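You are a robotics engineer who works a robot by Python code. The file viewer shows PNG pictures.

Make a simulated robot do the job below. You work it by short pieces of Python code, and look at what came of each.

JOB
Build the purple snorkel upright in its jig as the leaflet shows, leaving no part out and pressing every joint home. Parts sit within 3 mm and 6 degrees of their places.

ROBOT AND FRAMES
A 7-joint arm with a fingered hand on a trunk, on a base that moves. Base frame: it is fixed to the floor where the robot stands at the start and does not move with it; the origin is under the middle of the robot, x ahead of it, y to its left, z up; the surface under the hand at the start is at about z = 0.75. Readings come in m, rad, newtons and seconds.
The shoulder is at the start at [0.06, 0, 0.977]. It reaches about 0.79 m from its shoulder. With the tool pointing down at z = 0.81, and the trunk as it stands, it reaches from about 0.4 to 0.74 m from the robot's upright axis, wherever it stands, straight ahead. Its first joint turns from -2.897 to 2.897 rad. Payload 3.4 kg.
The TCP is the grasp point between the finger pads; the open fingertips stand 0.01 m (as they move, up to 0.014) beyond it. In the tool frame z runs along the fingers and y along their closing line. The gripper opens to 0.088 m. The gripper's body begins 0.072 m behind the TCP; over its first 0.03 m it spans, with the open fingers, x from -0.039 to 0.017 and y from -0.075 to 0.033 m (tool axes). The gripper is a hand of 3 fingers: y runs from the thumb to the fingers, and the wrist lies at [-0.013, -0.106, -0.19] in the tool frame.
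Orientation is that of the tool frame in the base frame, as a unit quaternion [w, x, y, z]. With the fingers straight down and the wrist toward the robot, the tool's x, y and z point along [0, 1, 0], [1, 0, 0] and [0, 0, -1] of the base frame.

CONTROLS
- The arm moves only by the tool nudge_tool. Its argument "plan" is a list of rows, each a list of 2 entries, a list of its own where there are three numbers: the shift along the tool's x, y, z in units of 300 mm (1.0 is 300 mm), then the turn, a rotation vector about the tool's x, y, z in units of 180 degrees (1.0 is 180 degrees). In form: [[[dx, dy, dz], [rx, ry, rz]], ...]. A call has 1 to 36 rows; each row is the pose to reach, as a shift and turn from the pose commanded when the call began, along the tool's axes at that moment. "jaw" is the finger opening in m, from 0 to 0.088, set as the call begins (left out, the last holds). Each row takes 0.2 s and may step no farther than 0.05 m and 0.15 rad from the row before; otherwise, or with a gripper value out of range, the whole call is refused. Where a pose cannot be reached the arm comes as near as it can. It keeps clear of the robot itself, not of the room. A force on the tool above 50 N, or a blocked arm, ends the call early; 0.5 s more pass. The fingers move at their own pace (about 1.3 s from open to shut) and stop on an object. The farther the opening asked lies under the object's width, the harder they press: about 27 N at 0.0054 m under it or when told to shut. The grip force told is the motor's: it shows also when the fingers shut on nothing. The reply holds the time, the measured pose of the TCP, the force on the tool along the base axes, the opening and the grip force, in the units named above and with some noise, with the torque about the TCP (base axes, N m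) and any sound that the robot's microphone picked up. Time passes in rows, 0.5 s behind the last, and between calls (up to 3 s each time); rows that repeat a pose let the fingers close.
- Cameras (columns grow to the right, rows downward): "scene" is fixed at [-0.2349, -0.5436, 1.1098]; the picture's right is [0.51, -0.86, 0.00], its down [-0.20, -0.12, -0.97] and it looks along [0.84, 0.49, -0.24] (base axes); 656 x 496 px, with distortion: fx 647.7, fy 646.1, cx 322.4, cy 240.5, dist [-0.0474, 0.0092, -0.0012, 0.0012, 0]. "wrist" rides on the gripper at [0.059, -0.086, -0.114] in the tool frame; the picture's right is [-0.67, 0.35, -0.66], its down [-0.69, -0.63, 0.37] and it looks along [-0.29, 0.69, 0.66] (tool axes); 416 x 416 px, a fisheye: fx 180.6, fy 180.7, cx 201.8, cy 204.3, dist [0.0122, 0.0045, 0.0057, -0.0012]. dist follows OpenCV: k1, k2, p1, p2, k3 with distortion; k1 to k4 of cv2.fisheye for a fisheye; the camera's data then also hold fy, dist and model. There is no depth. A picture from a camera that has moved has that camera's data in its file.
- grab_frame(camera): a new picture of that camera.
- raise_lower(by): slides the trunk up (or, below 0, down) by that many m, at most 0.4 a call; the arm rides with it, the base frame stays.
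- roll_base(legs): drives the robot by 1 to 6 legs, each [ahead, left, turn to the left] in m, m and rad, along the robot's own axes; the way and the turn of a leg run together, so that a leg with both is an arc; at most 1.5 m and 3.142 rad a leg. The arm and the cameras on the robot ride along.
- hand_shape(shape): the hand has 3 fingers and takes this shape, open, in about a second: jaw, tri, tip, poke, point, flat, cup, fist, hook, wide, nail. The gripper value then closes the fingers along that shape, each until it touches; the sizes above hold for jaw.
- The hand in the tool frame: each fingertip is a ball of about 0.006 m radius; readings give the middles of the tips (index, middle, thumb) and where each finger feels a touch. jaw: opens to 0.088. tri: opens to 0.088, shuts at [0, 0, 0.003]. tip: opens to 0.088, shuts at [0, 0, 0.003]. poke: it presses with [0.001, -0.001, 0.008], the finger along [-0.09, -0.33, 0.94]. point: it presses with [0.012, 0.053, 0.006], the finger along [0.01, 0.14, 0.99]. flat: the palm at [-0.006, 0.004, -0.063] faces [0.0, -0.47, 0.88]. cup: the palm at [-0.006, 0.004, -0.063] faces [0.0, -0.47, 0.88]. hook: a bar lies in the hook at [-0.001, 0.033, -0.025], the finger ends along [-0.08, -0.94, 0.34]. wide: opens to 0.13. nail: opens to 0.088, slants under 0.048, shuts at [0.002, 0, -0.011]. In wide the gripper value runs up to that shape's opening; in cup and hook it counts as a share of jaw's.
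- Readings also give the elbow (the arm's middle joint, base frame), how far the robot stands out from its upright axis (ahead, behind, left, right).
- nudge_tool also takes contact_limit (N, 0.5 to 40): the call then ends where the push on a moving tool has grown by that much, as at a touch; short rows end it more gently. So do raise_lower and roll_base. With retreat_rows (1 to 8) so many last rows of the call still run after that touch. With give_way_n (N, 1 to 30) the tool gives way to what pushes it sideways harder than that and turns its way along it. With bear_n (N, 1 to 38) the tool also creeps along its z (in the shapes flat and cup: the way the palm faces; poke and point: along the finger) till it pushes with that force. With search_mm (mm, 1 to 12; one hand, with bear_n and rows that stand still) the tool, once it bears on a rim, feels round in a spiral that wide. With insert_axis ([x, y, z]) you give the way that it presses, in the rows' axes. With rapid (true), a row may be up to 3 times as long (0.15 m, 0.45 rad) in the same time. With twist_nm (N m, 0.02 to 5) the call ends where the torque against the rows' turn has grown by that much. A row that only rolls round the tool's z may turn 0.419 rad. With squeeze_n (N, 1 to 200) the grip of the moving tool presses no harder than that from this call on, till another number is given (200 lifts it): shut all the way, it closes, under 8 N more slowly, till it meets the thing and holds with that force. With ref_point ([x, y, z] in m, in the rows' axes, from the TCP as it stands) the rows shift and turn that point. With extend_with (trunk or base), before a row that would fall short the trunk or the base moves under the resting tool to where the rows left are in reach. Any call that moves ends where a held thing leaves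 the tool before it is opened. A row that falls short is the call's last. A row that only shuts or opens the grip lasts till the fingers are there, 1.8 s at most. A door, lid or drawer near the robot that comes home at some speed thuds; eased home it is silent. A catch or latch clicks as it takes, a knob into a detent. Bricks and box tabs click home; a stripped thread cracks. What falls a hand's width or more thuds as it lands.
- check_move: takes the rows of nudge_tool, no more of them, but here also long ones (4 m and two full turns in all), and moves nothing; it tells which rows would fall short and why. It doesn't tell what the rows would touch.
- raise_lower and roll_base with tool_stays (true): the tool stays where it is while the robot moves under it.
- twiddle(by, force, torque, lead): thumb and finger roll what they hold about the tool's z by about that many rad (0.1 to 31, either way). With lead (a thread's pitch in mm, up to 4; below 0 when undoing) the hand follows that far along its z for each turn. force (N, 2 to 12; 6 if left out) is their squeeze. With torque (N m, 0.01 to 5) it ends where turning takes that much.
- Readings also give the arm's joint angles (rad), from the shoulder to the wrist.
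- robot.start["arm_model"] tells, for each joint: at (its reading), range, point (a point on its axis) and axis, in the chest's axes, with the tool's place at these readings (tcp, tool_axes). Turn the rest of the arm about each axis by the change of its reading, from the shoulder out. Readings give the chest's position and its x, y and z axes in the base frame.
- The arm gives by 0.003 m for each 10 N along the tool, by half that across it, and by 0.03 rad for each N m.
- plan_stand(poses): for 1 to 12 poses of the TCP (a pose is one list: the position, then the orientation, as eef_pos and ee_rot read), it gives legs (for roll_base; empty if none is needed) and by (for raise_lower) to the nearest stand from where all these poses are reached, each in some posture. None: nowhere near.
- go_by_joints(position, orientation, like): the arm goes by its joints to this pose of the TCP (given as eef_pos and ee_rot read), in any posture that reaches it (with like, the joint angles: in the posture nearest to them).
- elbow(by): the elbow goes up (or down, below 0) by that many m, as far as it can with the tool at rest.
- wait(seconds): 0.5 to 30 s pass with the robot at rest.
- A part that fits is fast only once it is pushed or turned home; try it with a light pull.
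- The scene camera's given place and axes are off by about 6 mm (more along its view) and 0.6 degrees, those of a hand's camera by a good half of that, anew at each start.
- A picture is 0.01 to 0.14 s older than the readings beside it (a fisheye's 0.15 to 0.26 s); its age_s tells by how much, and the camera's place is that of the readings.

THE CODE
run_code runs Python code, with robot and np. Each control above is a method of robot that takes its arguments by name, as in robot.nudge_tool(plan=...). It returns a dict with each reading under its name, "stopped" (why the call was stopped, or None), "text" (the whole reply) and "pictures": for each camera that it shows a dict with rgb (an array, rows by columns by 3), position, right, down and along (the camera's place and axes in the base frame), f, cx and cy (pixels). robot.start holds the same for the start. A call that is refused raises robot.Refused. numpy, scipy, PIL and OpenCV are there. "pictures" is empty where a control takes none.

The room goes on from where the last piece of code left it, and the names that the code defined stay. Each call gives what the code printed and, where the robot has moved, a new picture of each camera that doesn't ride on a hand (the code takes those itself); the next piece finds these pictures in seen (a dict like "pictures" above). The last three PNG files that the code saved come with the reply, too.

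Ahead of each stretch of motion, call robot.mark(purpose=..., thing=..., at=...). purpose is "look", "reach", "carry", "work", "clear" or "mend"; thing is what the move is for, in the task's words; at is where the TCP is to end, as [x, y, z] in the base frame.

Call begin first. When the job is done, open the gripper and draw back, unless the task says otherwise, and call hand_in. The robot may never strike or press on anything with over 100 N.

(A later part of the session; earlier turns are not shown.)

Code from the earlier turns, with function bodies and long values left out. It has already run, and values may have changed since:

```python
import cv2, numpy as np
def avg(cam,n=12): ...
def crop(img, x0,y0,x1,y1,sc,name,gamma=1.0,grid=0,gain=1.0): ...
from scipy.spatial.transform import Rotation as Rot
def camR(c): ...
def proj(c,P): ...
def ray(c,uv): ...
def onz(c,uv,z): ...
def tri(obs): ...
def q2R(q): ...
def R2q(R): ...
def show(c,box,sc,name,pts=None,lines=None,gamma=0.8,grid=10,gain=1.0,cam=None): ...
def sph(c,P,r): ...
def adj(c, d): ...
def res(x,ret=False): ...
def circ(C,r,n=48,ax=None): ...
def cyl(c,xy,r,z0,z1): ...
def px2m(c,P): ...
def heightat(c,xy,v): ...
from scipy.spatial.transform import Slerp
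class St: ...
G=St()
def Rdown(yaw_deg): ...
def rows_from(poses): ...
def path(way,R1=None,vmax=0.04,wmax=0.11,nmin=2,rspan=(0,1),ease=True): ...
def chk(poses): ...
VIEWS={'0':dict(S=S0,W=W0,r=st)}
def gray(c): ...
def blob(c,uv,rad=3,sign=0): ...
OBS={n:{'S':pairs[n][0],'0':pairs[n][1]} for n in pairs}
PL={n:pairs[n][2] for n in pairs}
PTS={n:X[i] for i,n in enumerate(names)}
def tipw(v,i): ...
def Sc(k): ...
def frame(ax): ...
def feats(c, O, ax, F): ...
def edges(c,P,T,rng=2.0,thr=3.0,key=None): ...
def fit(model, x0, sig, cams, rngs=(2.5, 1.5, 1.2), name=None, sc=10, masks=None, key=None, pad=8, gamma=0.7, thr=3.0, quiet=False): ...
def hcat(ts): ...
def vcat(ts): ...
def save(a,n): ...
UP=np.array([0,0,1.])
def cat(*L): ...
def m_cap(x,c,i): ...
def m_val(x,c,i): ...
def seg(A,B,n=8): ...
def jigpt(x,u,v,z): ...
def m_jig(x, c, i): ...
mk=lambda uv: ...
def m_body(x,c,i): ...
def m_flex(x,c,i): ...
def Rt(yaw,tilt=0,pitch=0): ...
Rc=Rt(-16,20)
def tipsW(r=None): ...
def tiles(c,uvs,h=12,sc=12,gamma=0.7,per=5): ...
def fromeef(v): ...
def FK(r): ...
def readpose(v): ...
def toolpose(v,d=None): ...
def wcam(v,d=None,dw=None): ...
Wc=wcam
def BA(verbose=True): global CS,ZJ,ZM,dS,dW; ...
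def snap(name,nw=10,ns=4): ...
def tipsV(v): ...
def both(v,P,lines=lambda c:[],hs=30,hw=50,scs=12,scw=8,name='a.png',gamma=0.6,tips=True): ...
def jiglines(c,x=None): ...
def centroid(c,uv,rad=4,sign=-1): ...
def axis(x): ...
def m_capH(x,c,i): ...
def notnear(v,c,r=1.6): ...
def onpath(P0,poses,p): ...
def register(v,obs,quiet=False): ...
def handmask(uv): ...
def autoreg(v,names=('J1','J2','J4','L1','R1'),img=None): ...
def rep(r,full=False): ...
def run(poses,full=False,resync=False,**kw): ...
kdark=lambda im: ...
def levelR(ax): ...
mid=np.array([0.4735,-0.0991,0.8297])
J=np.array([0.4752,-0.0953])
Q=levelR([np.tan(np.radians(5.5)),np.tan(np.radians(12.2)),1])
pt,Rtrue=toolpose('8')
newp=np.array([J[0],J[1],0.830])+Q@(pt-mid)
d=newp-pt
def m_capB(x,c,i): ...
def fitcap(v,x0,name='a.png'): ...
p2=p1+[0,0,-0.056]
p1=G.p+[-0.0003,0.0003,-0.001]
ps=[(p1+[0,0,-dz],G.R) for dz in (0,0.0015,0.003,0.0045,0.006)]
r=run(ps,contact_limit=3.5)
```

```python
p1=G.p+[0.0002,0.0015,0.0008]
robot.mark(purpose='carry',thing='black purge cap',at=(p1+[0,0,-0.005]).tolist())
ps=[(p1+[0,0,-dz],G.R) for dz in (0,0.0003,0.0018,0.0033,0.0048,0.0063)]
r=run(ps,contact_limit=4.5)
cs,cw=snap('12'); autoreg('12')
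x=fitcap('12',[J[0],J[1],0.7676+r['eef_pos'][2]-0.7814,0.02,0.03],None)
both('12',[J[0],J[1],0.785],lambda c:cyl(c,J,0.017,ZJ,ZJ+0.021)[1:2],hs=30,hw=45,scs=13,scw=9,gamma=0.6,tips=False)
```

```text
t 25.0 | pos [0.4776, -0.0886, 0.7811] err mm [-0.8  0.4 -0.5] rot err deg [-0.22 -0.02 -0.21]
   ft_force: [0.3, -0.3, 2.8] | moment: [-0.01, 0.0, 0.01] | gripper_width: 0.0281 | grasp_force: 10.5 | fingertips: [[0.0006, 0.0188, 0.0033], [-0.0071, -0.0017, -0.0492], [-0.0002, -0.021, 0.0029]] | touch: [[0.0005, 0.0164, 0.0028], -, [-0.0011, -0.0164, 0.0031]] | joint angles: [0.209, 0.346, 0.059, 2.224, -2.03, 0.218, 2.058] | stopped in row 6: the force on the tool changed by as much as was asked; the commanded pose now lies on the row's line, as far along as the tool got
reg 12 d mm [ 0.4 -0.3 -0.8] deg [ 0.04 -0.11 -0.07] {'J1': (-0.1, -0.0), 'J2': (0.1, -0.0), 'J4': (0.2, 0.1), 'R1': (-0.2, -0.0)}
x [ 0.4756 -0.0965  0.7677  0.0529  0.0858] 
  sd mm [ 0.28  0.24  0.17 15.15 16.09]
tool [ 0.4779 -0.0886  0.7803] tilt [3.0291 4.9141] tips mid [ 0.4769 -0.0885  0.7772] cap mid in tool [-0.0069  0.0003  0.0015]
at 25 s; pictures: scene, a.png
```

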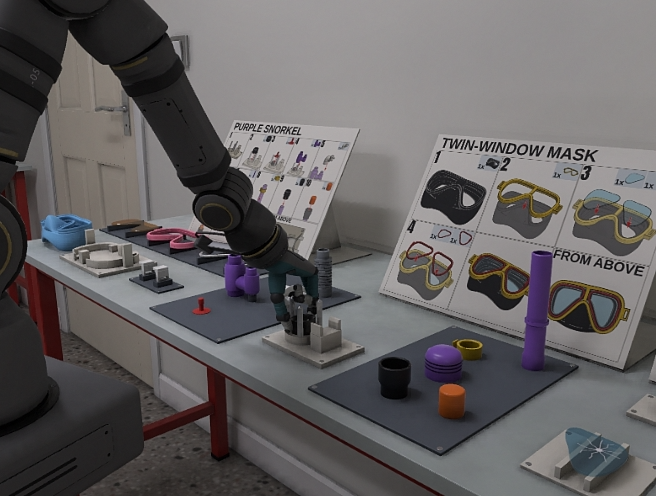

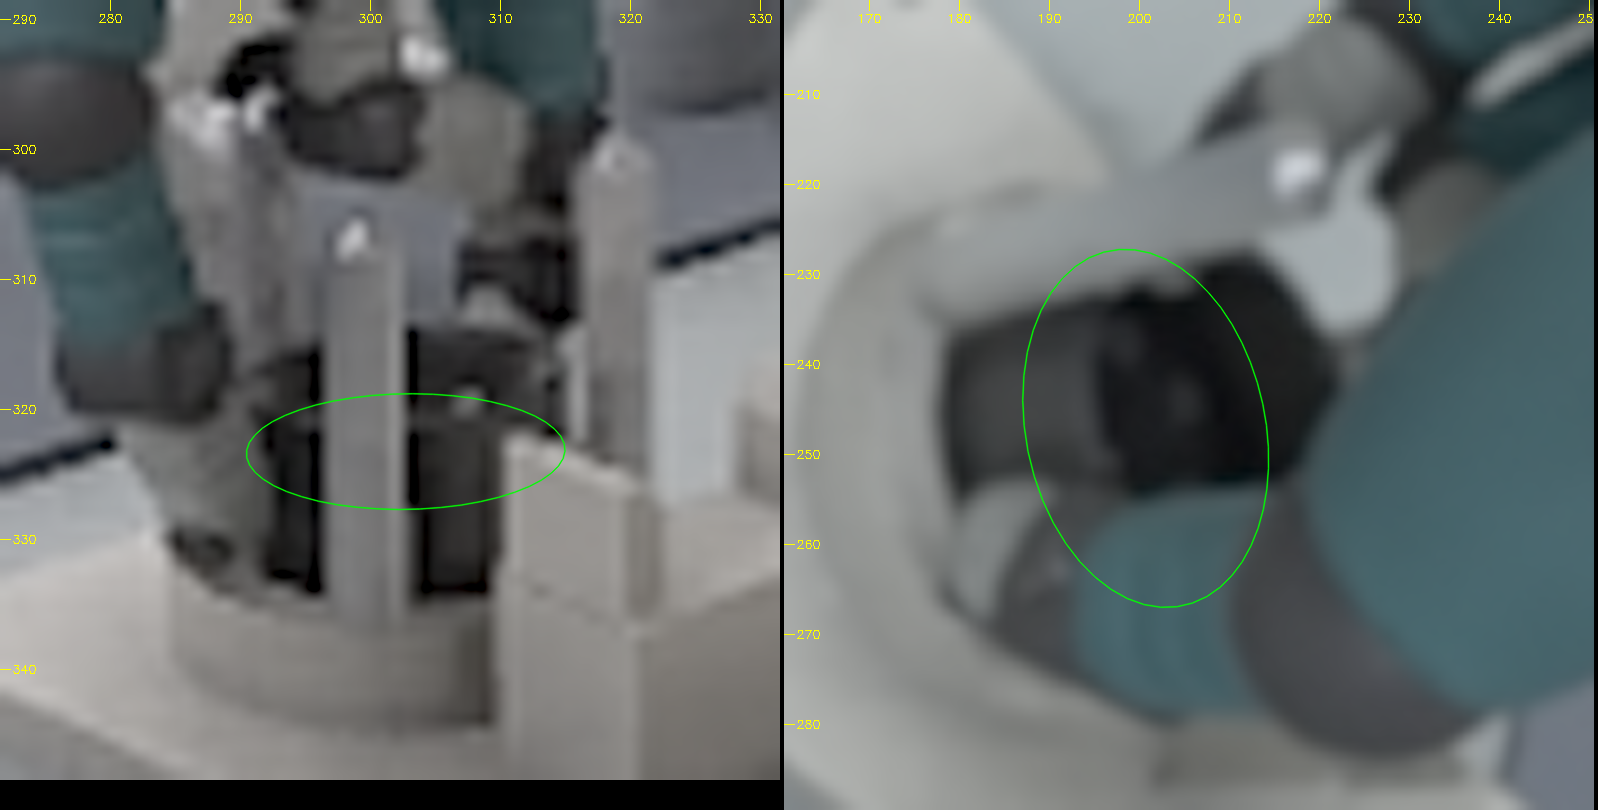

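```python
mid=x[:3]+0.012*axis(x); print(mid)
Q=levelR(axis(x)); pt,_=toolpose('12')
newp=mid+[-0.0005,0.0005,0.0025]+Q@(pt-mid); d=newp-pt; print(d)
p0_=G.p.copy(); Rn=Q@G.R; sl=Slerp([0,1],Rot.from_matrix([G.R,Rn]))
robot.mark(purpose='mend',thing='black purge cap',at=(p0_+d+[0,0,-0.008]).tolist())
ps=[(p0_+[0,0,0.002],G.R),(p0_+0.5*d+[0,0,0.0012],sl(0.5).as_matrix()),(p0_+d,Rn)]
r=run(ps)
cs,cw=snap('13'); autoreg('13')
x=fitcap('13',[J[0],J[1],0.770,0.0,0.0],'b.png')
both('13',[J[0],J[1],0.785],lambda c:cyl(c,J,0.017,ZJ,ZJ+0.021)[1:2],hs=30,hw=45,scs=13,scw=9,gamma=0.6,tips=False)
```

```text
[ 0.4763 -0.0955  0.7797]
[-0.0006  0.0004  0.0032]
t 26.4 | pos [0.4778, -0.0891, 0.7838] err mm [-0.  -0.5 -1. ] rot err deg [-0.16 -0.16 -0.26]
   ft_force: [0.2, -0.1, -0.1] | moment: [0.0, 0.02, 0.03] | gripper_width: 0.0272 | grasp_force: 6.2 | fingertips: [[-0.0016, 0.0194, 0.0029], [-0.0071, -0.0017, -0.0492], [0.0014, -0.0211, 0.0028]] | touch: [[-0.0009, 0.0146, 0.0031], -, [-0.0005, -0.0175, 0.003]] | joint angles: [0.475, 0.342, 0.279, 2.255, -2.388, 0.208, 2.388]
reg 13 d mm [-0.4  1.  -0.1] deg [ 0.03 -0.03  0.02] {'J1': (-0.0, -0.1), 'J2': (-0.1, 0.0), 'J4': (0.1, -0.1), 'L1': (-0.0, 0.1), 'R1': (0.0, -0.0)}
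x [ 0.4758 -0.095   0.7689 -0.0409  0.0217] 
  sd mm [ 0.33  0.26  0.17 17.6  18.83]
tool [ 0.478  -0.0877  0.783 ] tilt [-2.3436  1.2424] tips mid [ 0.4773 -0.0877  0.7801] cap mid in tool [-0.0074 -0.0007  0.0022]
at 26 s; pictures: scene, b.png, a.png
```

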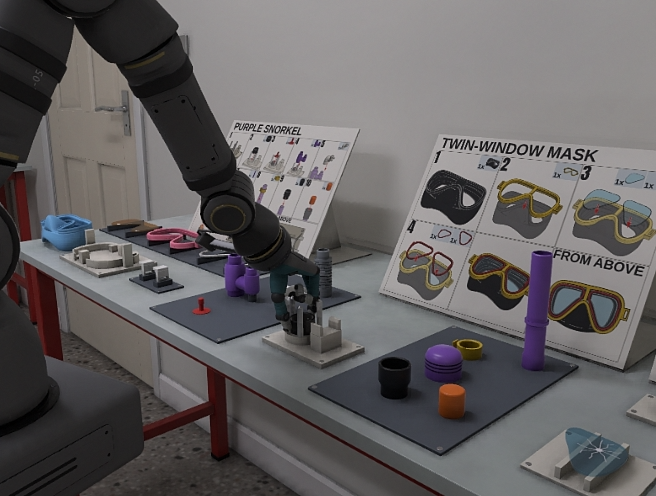

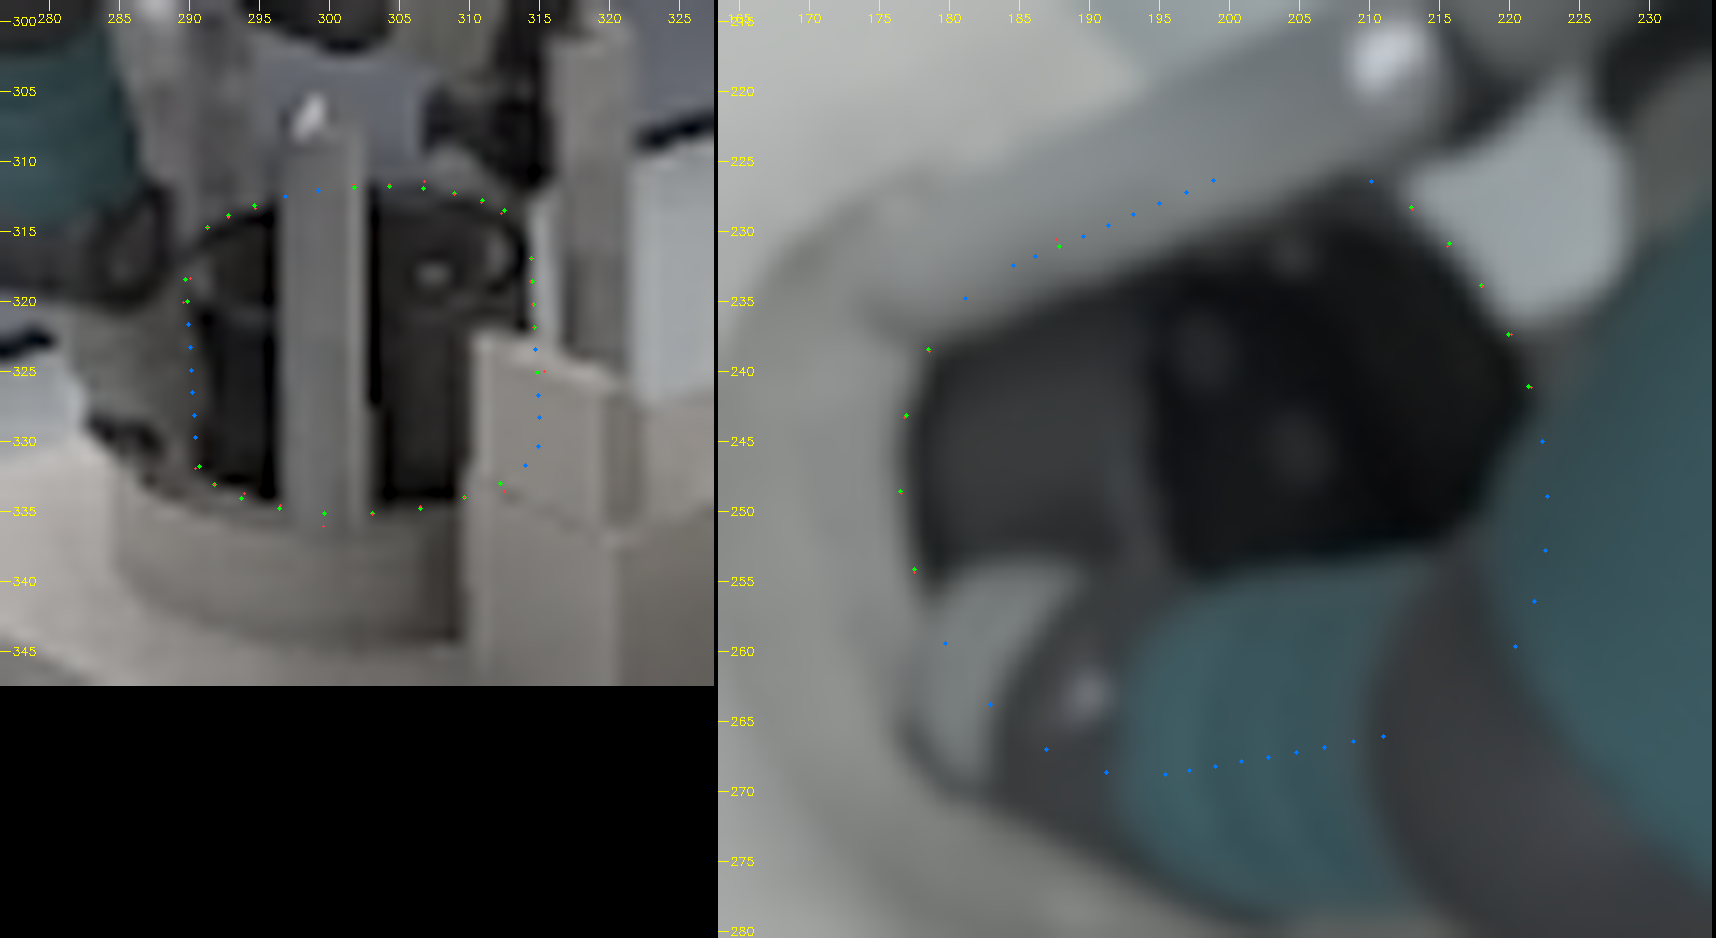

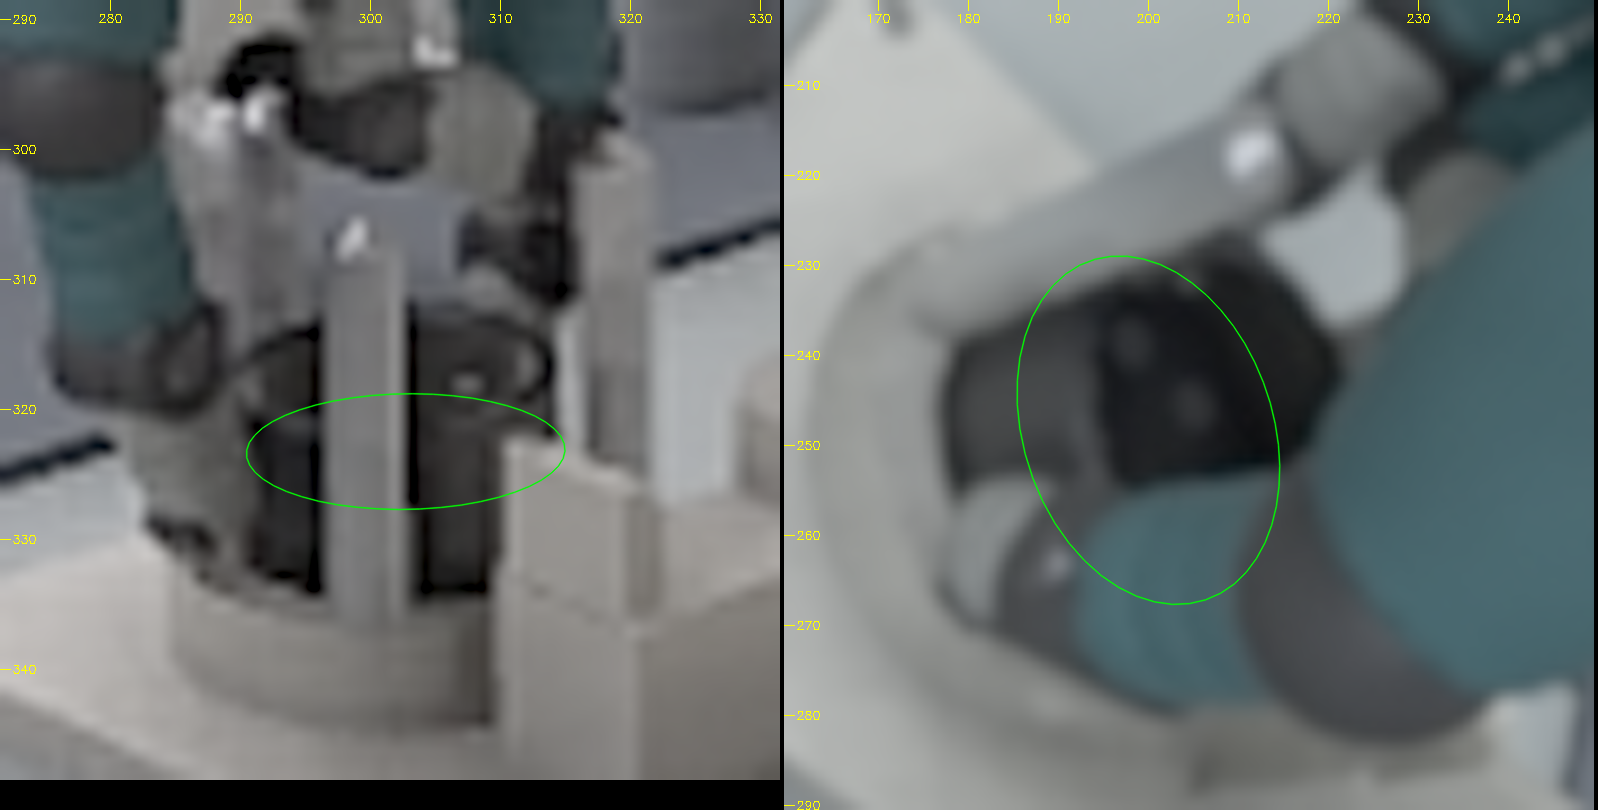

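```python
p1=G.p+[-0.0002,-0.0001,-0.0015]
robot.mark(purpose='carry',thing='black purge cap',at=(p1+[0,0,-0.006]).tolist())
ps=[(p1+[0,0,-dz],G.R) for dz in (0,0.0015,0.003,0.0045,0.006,0.0075)]
r=run(ps,contact_limit=4.5)
cs,cw=snap('14'); autoreg('14')
x=fitcap('14',[J[0],J[1],0.7689+r['eef_pos'][2]-0.7838,0.0,0.0],None)
both('14',[J[0],J[1],0.785],lambda c:cyl(c,J,0.017,ZJ,ZJ+0.021)[1:2],hs=30,hw=45,scs=13,scw=9,gamma=0.6,tips=False)
```

```text
t 27.9 | pos [0.4776, -0.0899, 0.7824] err mm [-0.  -1.2  0. ] rot err deg [-0.05  0.07 -0.01]
   ft_force: [-1.0, 0.4, 1.6] | moment: [0.04, 0.02, 0.01] | gripper_width: 0.027 | grasp_force: 10.9 | fingertips: [[0.0019, 0.0195, 0.0031], [-0.0071, -0.0017, -0.0492], [-0.0001, -0.02, 0.0022]] | touch: [[0.0001, 0.0162, 0.003], -, [0.0003, -0.0168, 0.0031]] | joint angles: [0.483, 0.349, 0.288, 2.255, -2.395, 0.211, 2.389] | stopped in row 5: the force on the tool changed by as much as was asked; the commanded pose now lies on the row's line, as far along as the tool got
reg 14 d mm [-0.1  0.6 -1.2] deg [ 0.09 -0.08 -0.11] {'J1': (0.0, 0.1), 'J2': (-0.1, 0.1), 'J4': (0.1, -0.0), 'L1': (-0.0, -0.1), 'R1': (-0.1, -0.1)}
x [ 0.4736 -0.0956  0.7679  0.1011  0.0364] 
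  sd mm [ 0.3   0.28  0.21 15.25 18.54]
tool [ 0.4771 -0.0879  0.7807] tilt [5.7937 2.0851] tips mid [ 0.4773 -0.087   0.778 ] cap mid in tool [-0.0077 -0.0002  0.001 ]
at 28 s; pictures: scene, a.png
```

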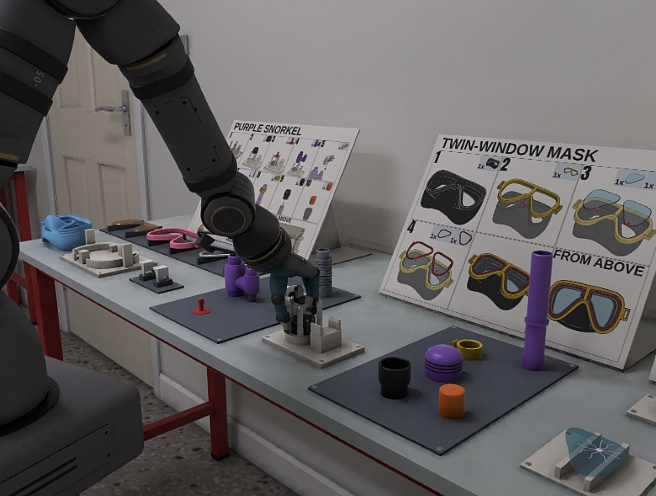

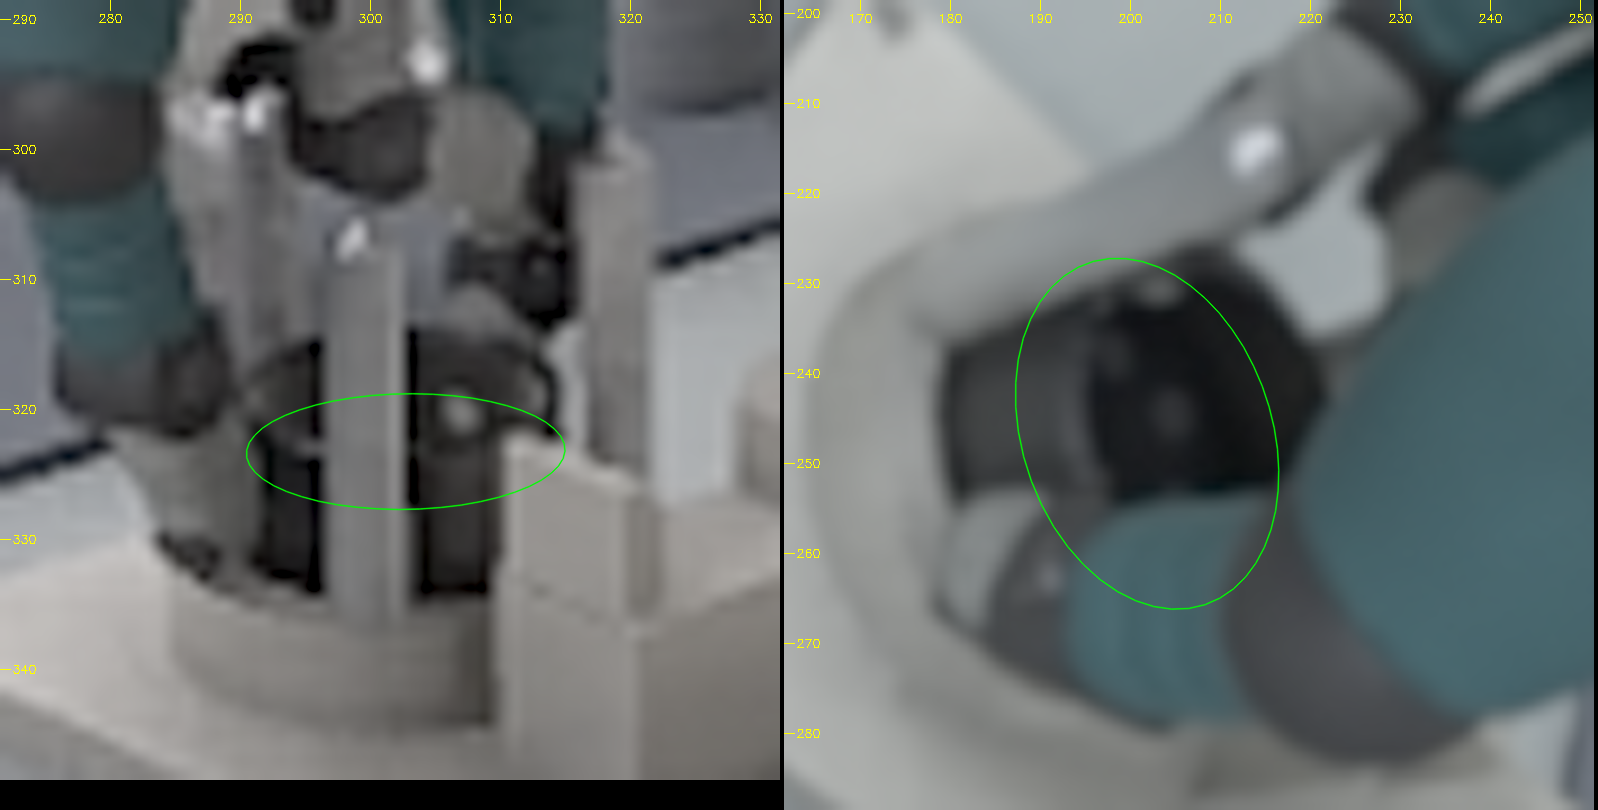

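```python
p0_=G.p.copy()
robot.mark(purpose='clear',thing='black purge cap',at=(p0_+[0,0,0.055]).tolist())
ps=[(p0_+[0,0,dz],G.R) for dz in (0,0.0005,0.002,0.008,0.02,0.036,0.05,0.055)]
r=run(ps,jaw=0.040)
cs,cw=snap('15'); autoreg('15')
both('15',[J[0],J[1],0.785],lambda c:cyl(c,J,0.017,ZJ,ZJ+0.021)[1:2],hs=30,hw=45,scs=13,scw=9,gamma=0.6,tips=False)
```

```text
t 31.3 | pos [0.4763, -0.0867, 0.8367] err mm [-1.3  2.  -0.7] rot err deg [-0.09 -0.25 -0.26]
   ft_force: [-0.1, -0.2, 0.7] | moment: [0.0, -0.02, -0.03] | gripper_width: 0.0391 | grasp_force: 0.1 | fingertips: [[-0.0002, 0.0263, 0.0041], [-0.0068, -0.0034, -0.0398], [0.0002, -0.0267, 0.0027]] | joint angles: [0.155, 0.166, -0.049, 2.25, -1.265, 0.073, 1.323]
reg 15 d mm [ 0.9  0.4 -0.3] deg [-0.01  0.02  0.01] {'J1': (-0.1, -0.1), 'J2': (-0.4, -0.0), 'J4': (0.0, 0.0), 'L1': (0.0, -0.0), 'R1': (0.3, 0.0)}
at 31 s; pictures: scene, a.png
```

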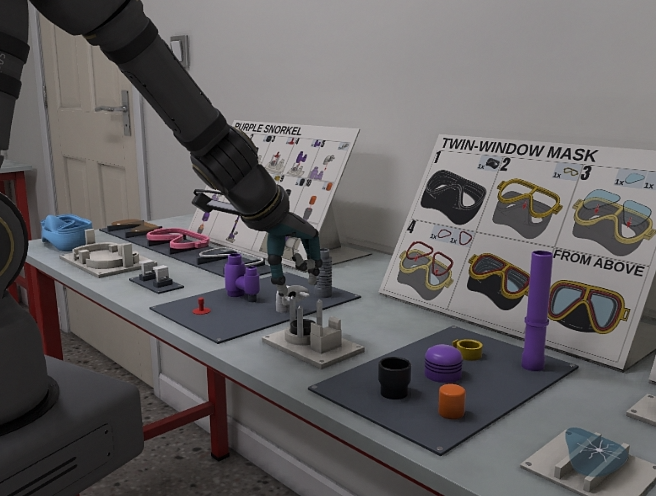

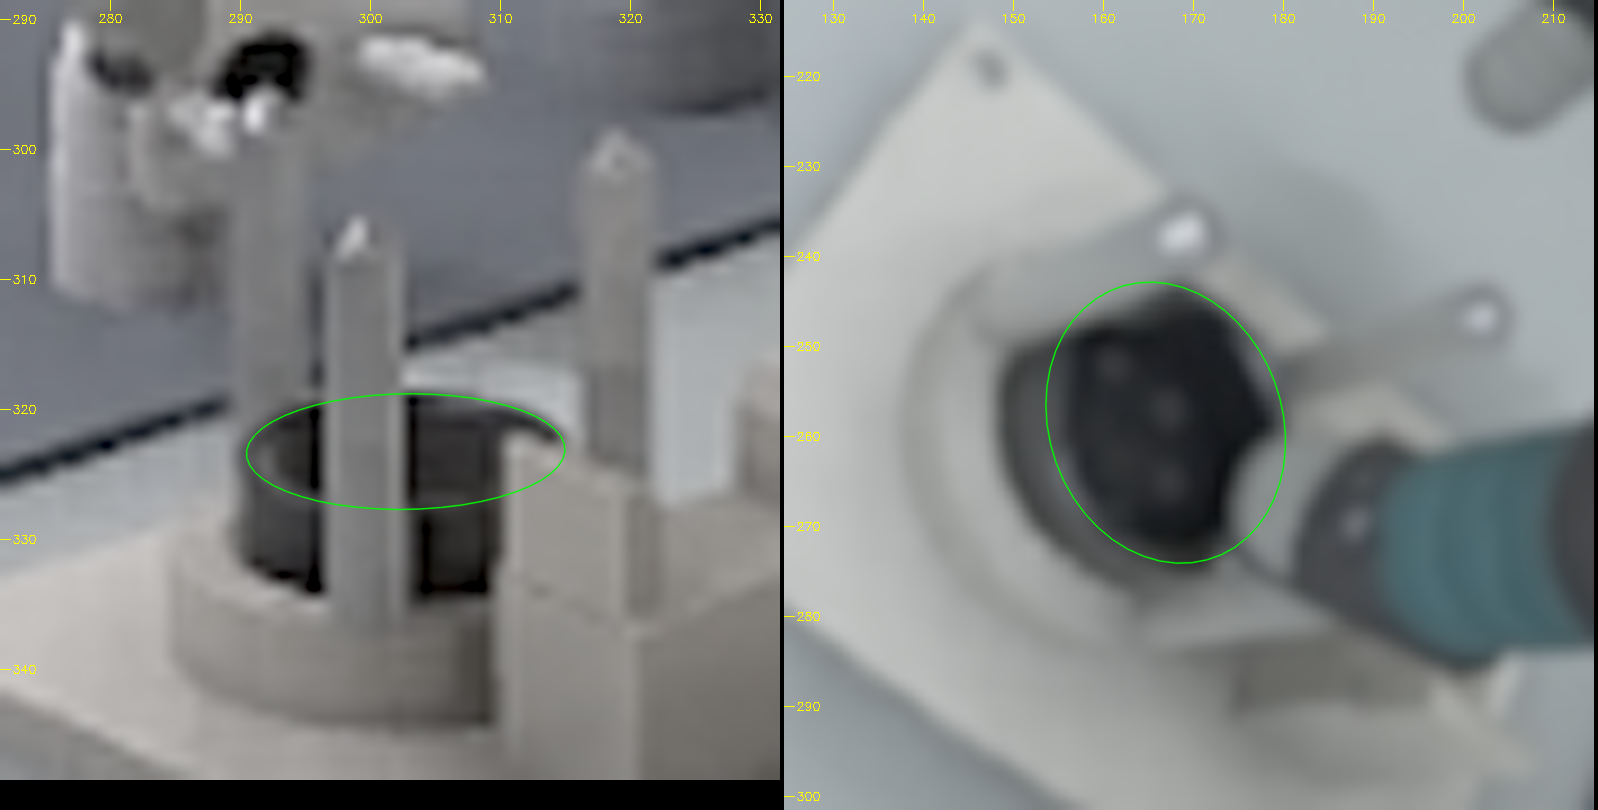

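```python
kred=lambda im:im[...,0]-im[...,1]
def m_val(x,c,i):
    F=[('near',x[2],0.0005),('far',x[2],0.0015,40)] if i else [('near',x[2],0.0005,85),('side',x[3],x[4]-0.007,x[4]-0.002),('far',x[3],x[4])]
    return feats(c,np.array([x[0],x[1],ZM]),UP,F)
xval=fit(m_val,[PTS['valt'][0],PTS['valt'][1],0.0139,0.0042,0.021],[.003,.003,.002,.001,.003],[Sc('0'),Wc('1')],sc=12,key=kred,name='b.png')
Bv=np.array([xval[0],xval[1],ZM+0.0175]); bV=np.array([0,-0.0005,0.003]); Tv=Bv-Rc@bV
robot.mark(purpose='reach',thing='red valve',at=Tv.tolist())
r=run(path([G.p+[0.002,0.04,0.008],Tv+[0,-0.02,0.055],Tv+[0,0,0.016]],Rc),jaw=0.022)
cs,cw=snap('16')
both('16',Bv,lambda c:cyl(c,xval,xval[3],ZM,ZM+xval[4])+[circ([xval[0],xval[1],ZM],xval[2])],hs=30,hw=45,scs=13,scw=9,gamma=0.7)
show(cw,(0,0,416,416),3,'c.png',gamma=0.7,grid=20)
```

```text
x [0.4939 0.1076 0.0144 0.0042 0.0213] 
  sd mm [0.16 0.15 0.14 0.16 0.22]
t 33.4 | pos [0.4957, 0.1074, 0.7897] err mm [ 1. -1. -1.] rot err deg [ 0.11  0.11 -0.12]
   ft_force: [-0.1, -0.3, -0.1] | moment: [0.02, -0.01, -0.01] | gripper_width: 0.021 | grasp_force: 0.0 | fingertips: [[0.0005, 0.0172, 0.0044], [-0.0068, -0.0034, -0.0398], [0.0, -0.0185, 0.0027]] | joint angles: [-0.319, 0.552, 0.204, 1.874, -1.192, 0.838, 1.541]
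at 34 s; pictures: scene, b.png, a.png, c.png
```

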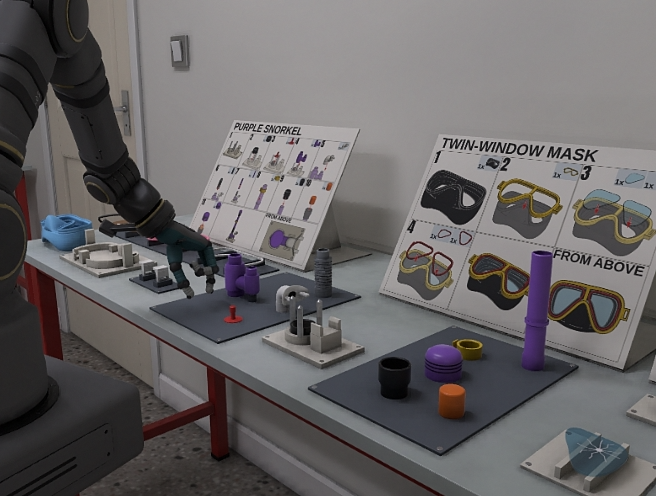

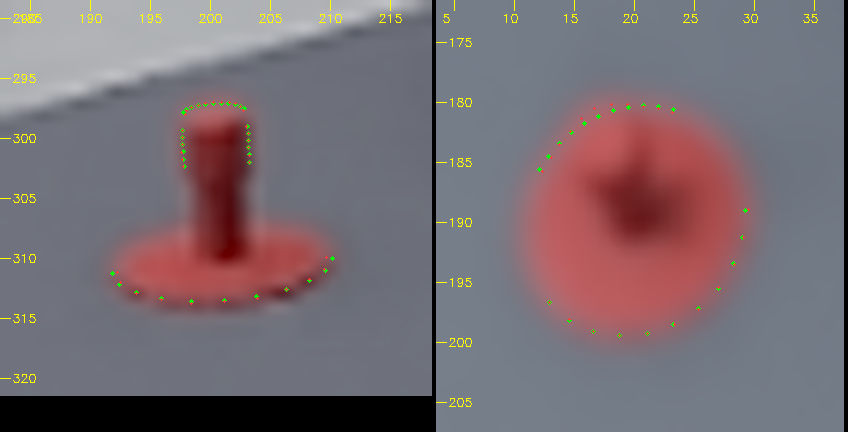

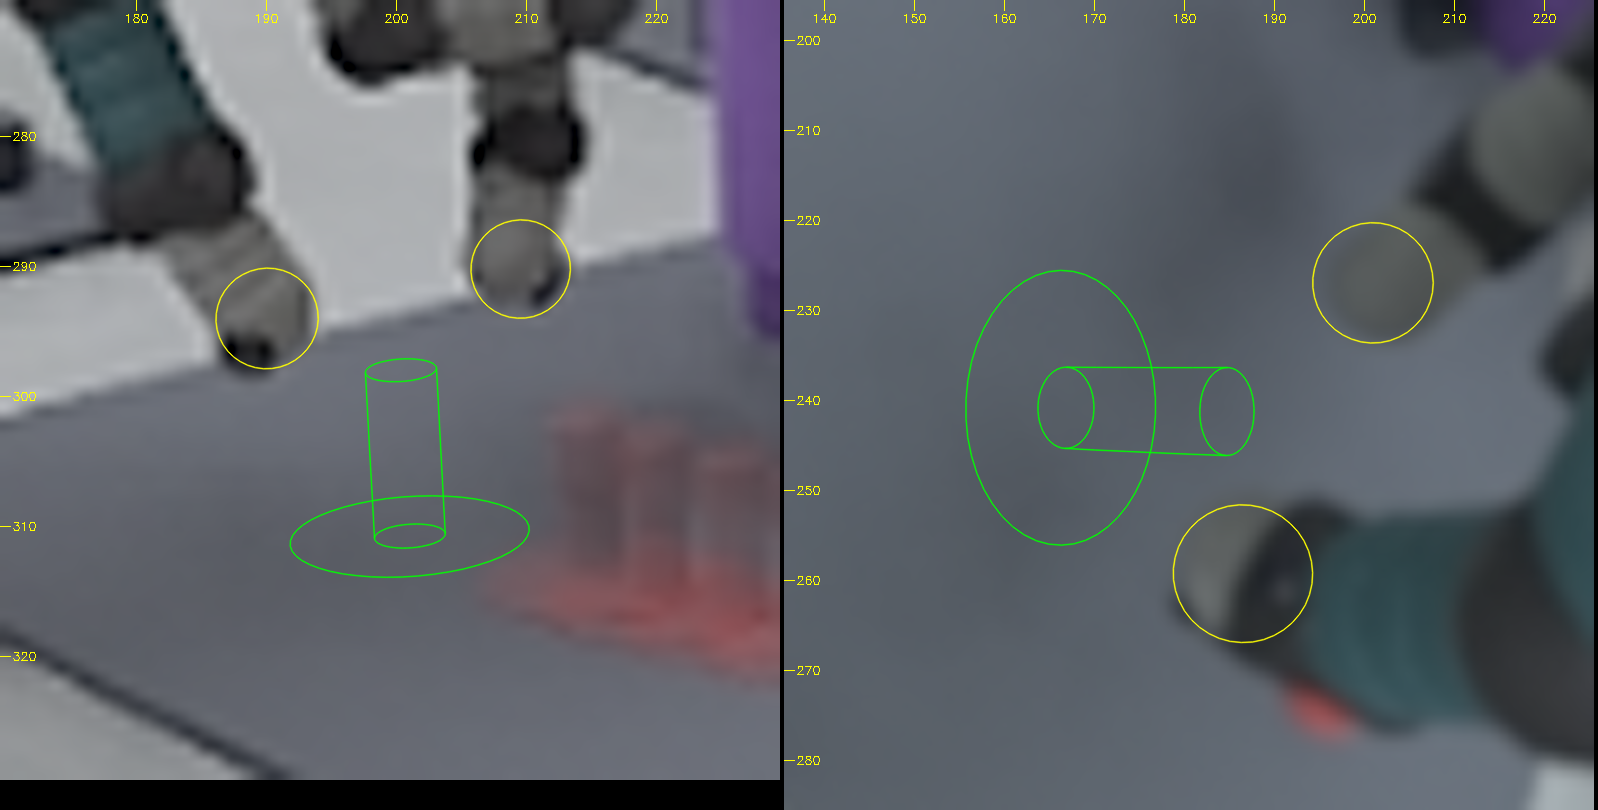

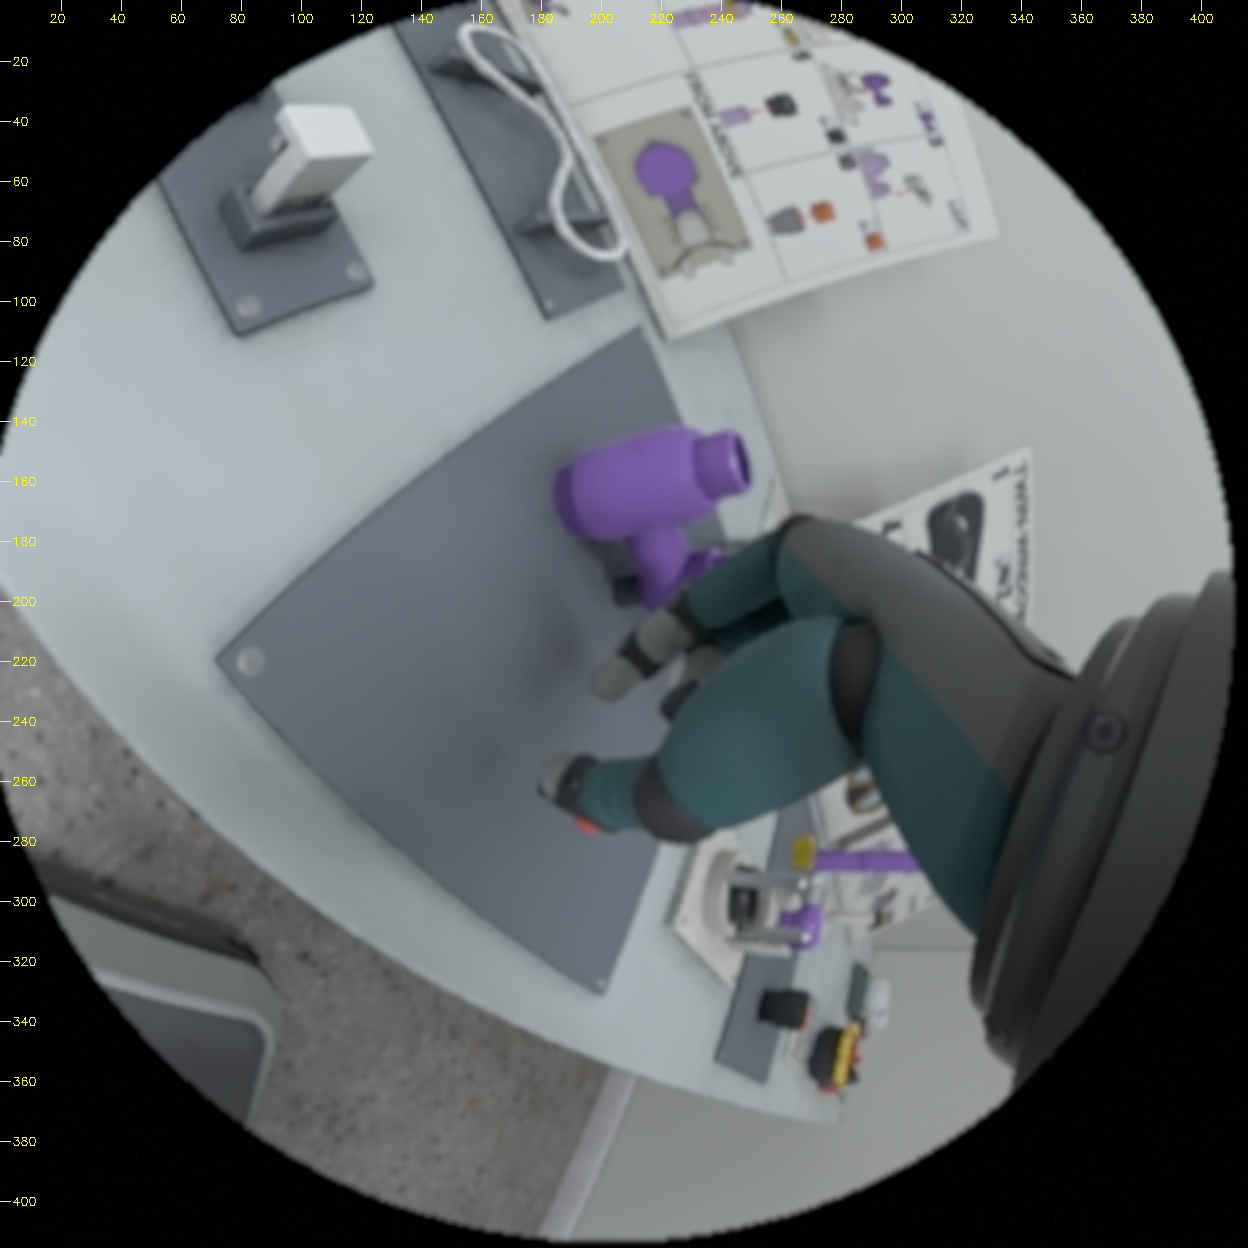

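```python
f1=robot.grab_frame(camera='scene'); print(f1['text'],f1['taken'])
cs,cw=snap('17')
print(VIEWS['17']['S']['std'])
d=np.abs(VIEWS['17']['S']['rgb']-VIEWS['15']['S']['rgb']).mean(2)
save(np.clip(d*6,0,255).astype(np.uint8),'c.png')
P=onz(cs,(233,320),ZM+0.001)[0]; print(P)
show(cs,(180,270,280,345),12,'a.png',gamma=0.8,grid=5)
xval2=fit(m_val,[P[0],P[1],0.0142,0.0042,0.0213],[.005,.005,.0002,.0002,.0003],[cs],sc=12,key=kred,name='b.png',rngs=(3,2,1.2))
```

```text
taken 
0.60279274
[0.4854 0.0367 0.7554]
x [0.4898 0.041  0.0141 0.0043 0.0214] 
  sd mm [0.43 0.36 0.21 0.13 0.22]
at 34 s; pictures: c.png, a.png, b.png
```

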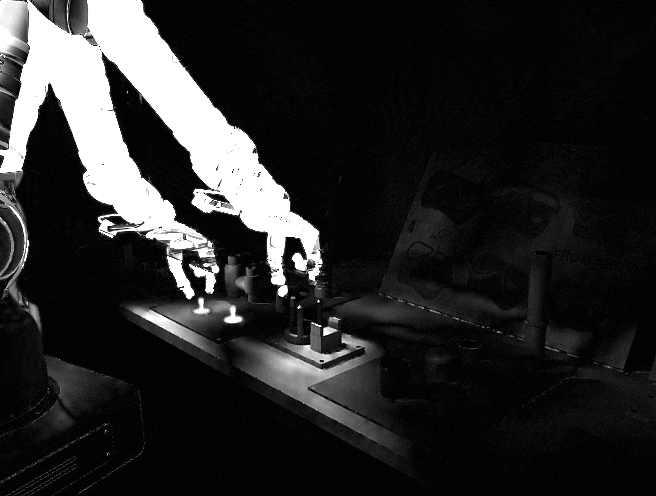

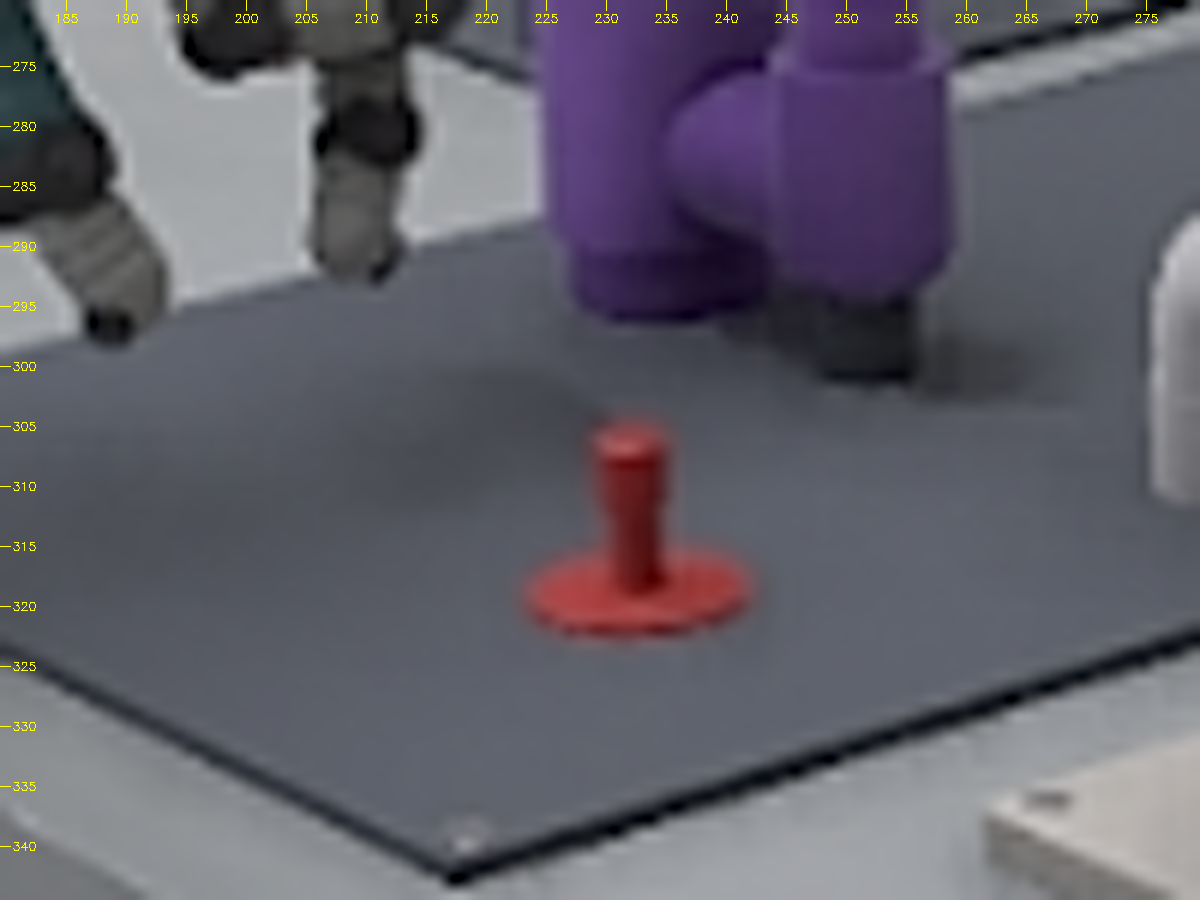

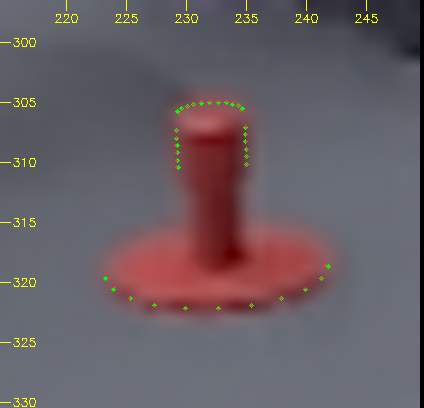

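```python
xval=xval2
Bv=np.array([xval[0],xval[1],ZM+0.0175]); Tv=Bv-Rc@bV
robot.mark(purpose='reach',thing='red valve',at=Tv.tolist())
r=run(path([(G.p+Tv)/2+[0,0,0.016],Tv+[0,0,0.016]],vmax=0.025))
cs,cw=snap('18')
show(cw,(0,0,416,416),3,'c.png',gamma=0.7,grid=20)
both('18',Bv,lambda c:cyl(c,xval,xval[3],ZM,ZM+xval[4])+[circ([xval[0],xval[1],ZM],xval[2])],hs=30,hw=45,scs=13,scw=9,gamma=0.7)
OBS['L2']={'S':(154.0,306.8),'16':centroid(Wc('16'),(83.5,220),6,1)}; PL['L2']='mat'; print(OBS['L2'])
```

```text
t 35.1 | pos [0.4911, 0.0412, 0.7896] err mm [ 0.5 -0.7 -1.1] rot err deg [ 0.02  0.05 -0.11]
   ft_force: [0.3, -0.5, -0.9] | moment: [-0.01, 0.0, 0.03] | gripper_width: 0.021 | grasp_force: 0.0 | fingertips: [[0.0005, 0.0172, 0.0044], [-0.0068, -0.0034, -0.0398], [0.0, -0.0185, 0.0027]] | joint angles: [-0.223, 0.466, 0.126, 2.012, -1.278, 0.689, 1.538]
{'S': (154.0, 306.8), '16': (81.62, 219.92)}
at 35 s; pictures: scene, c.png, a.png
```

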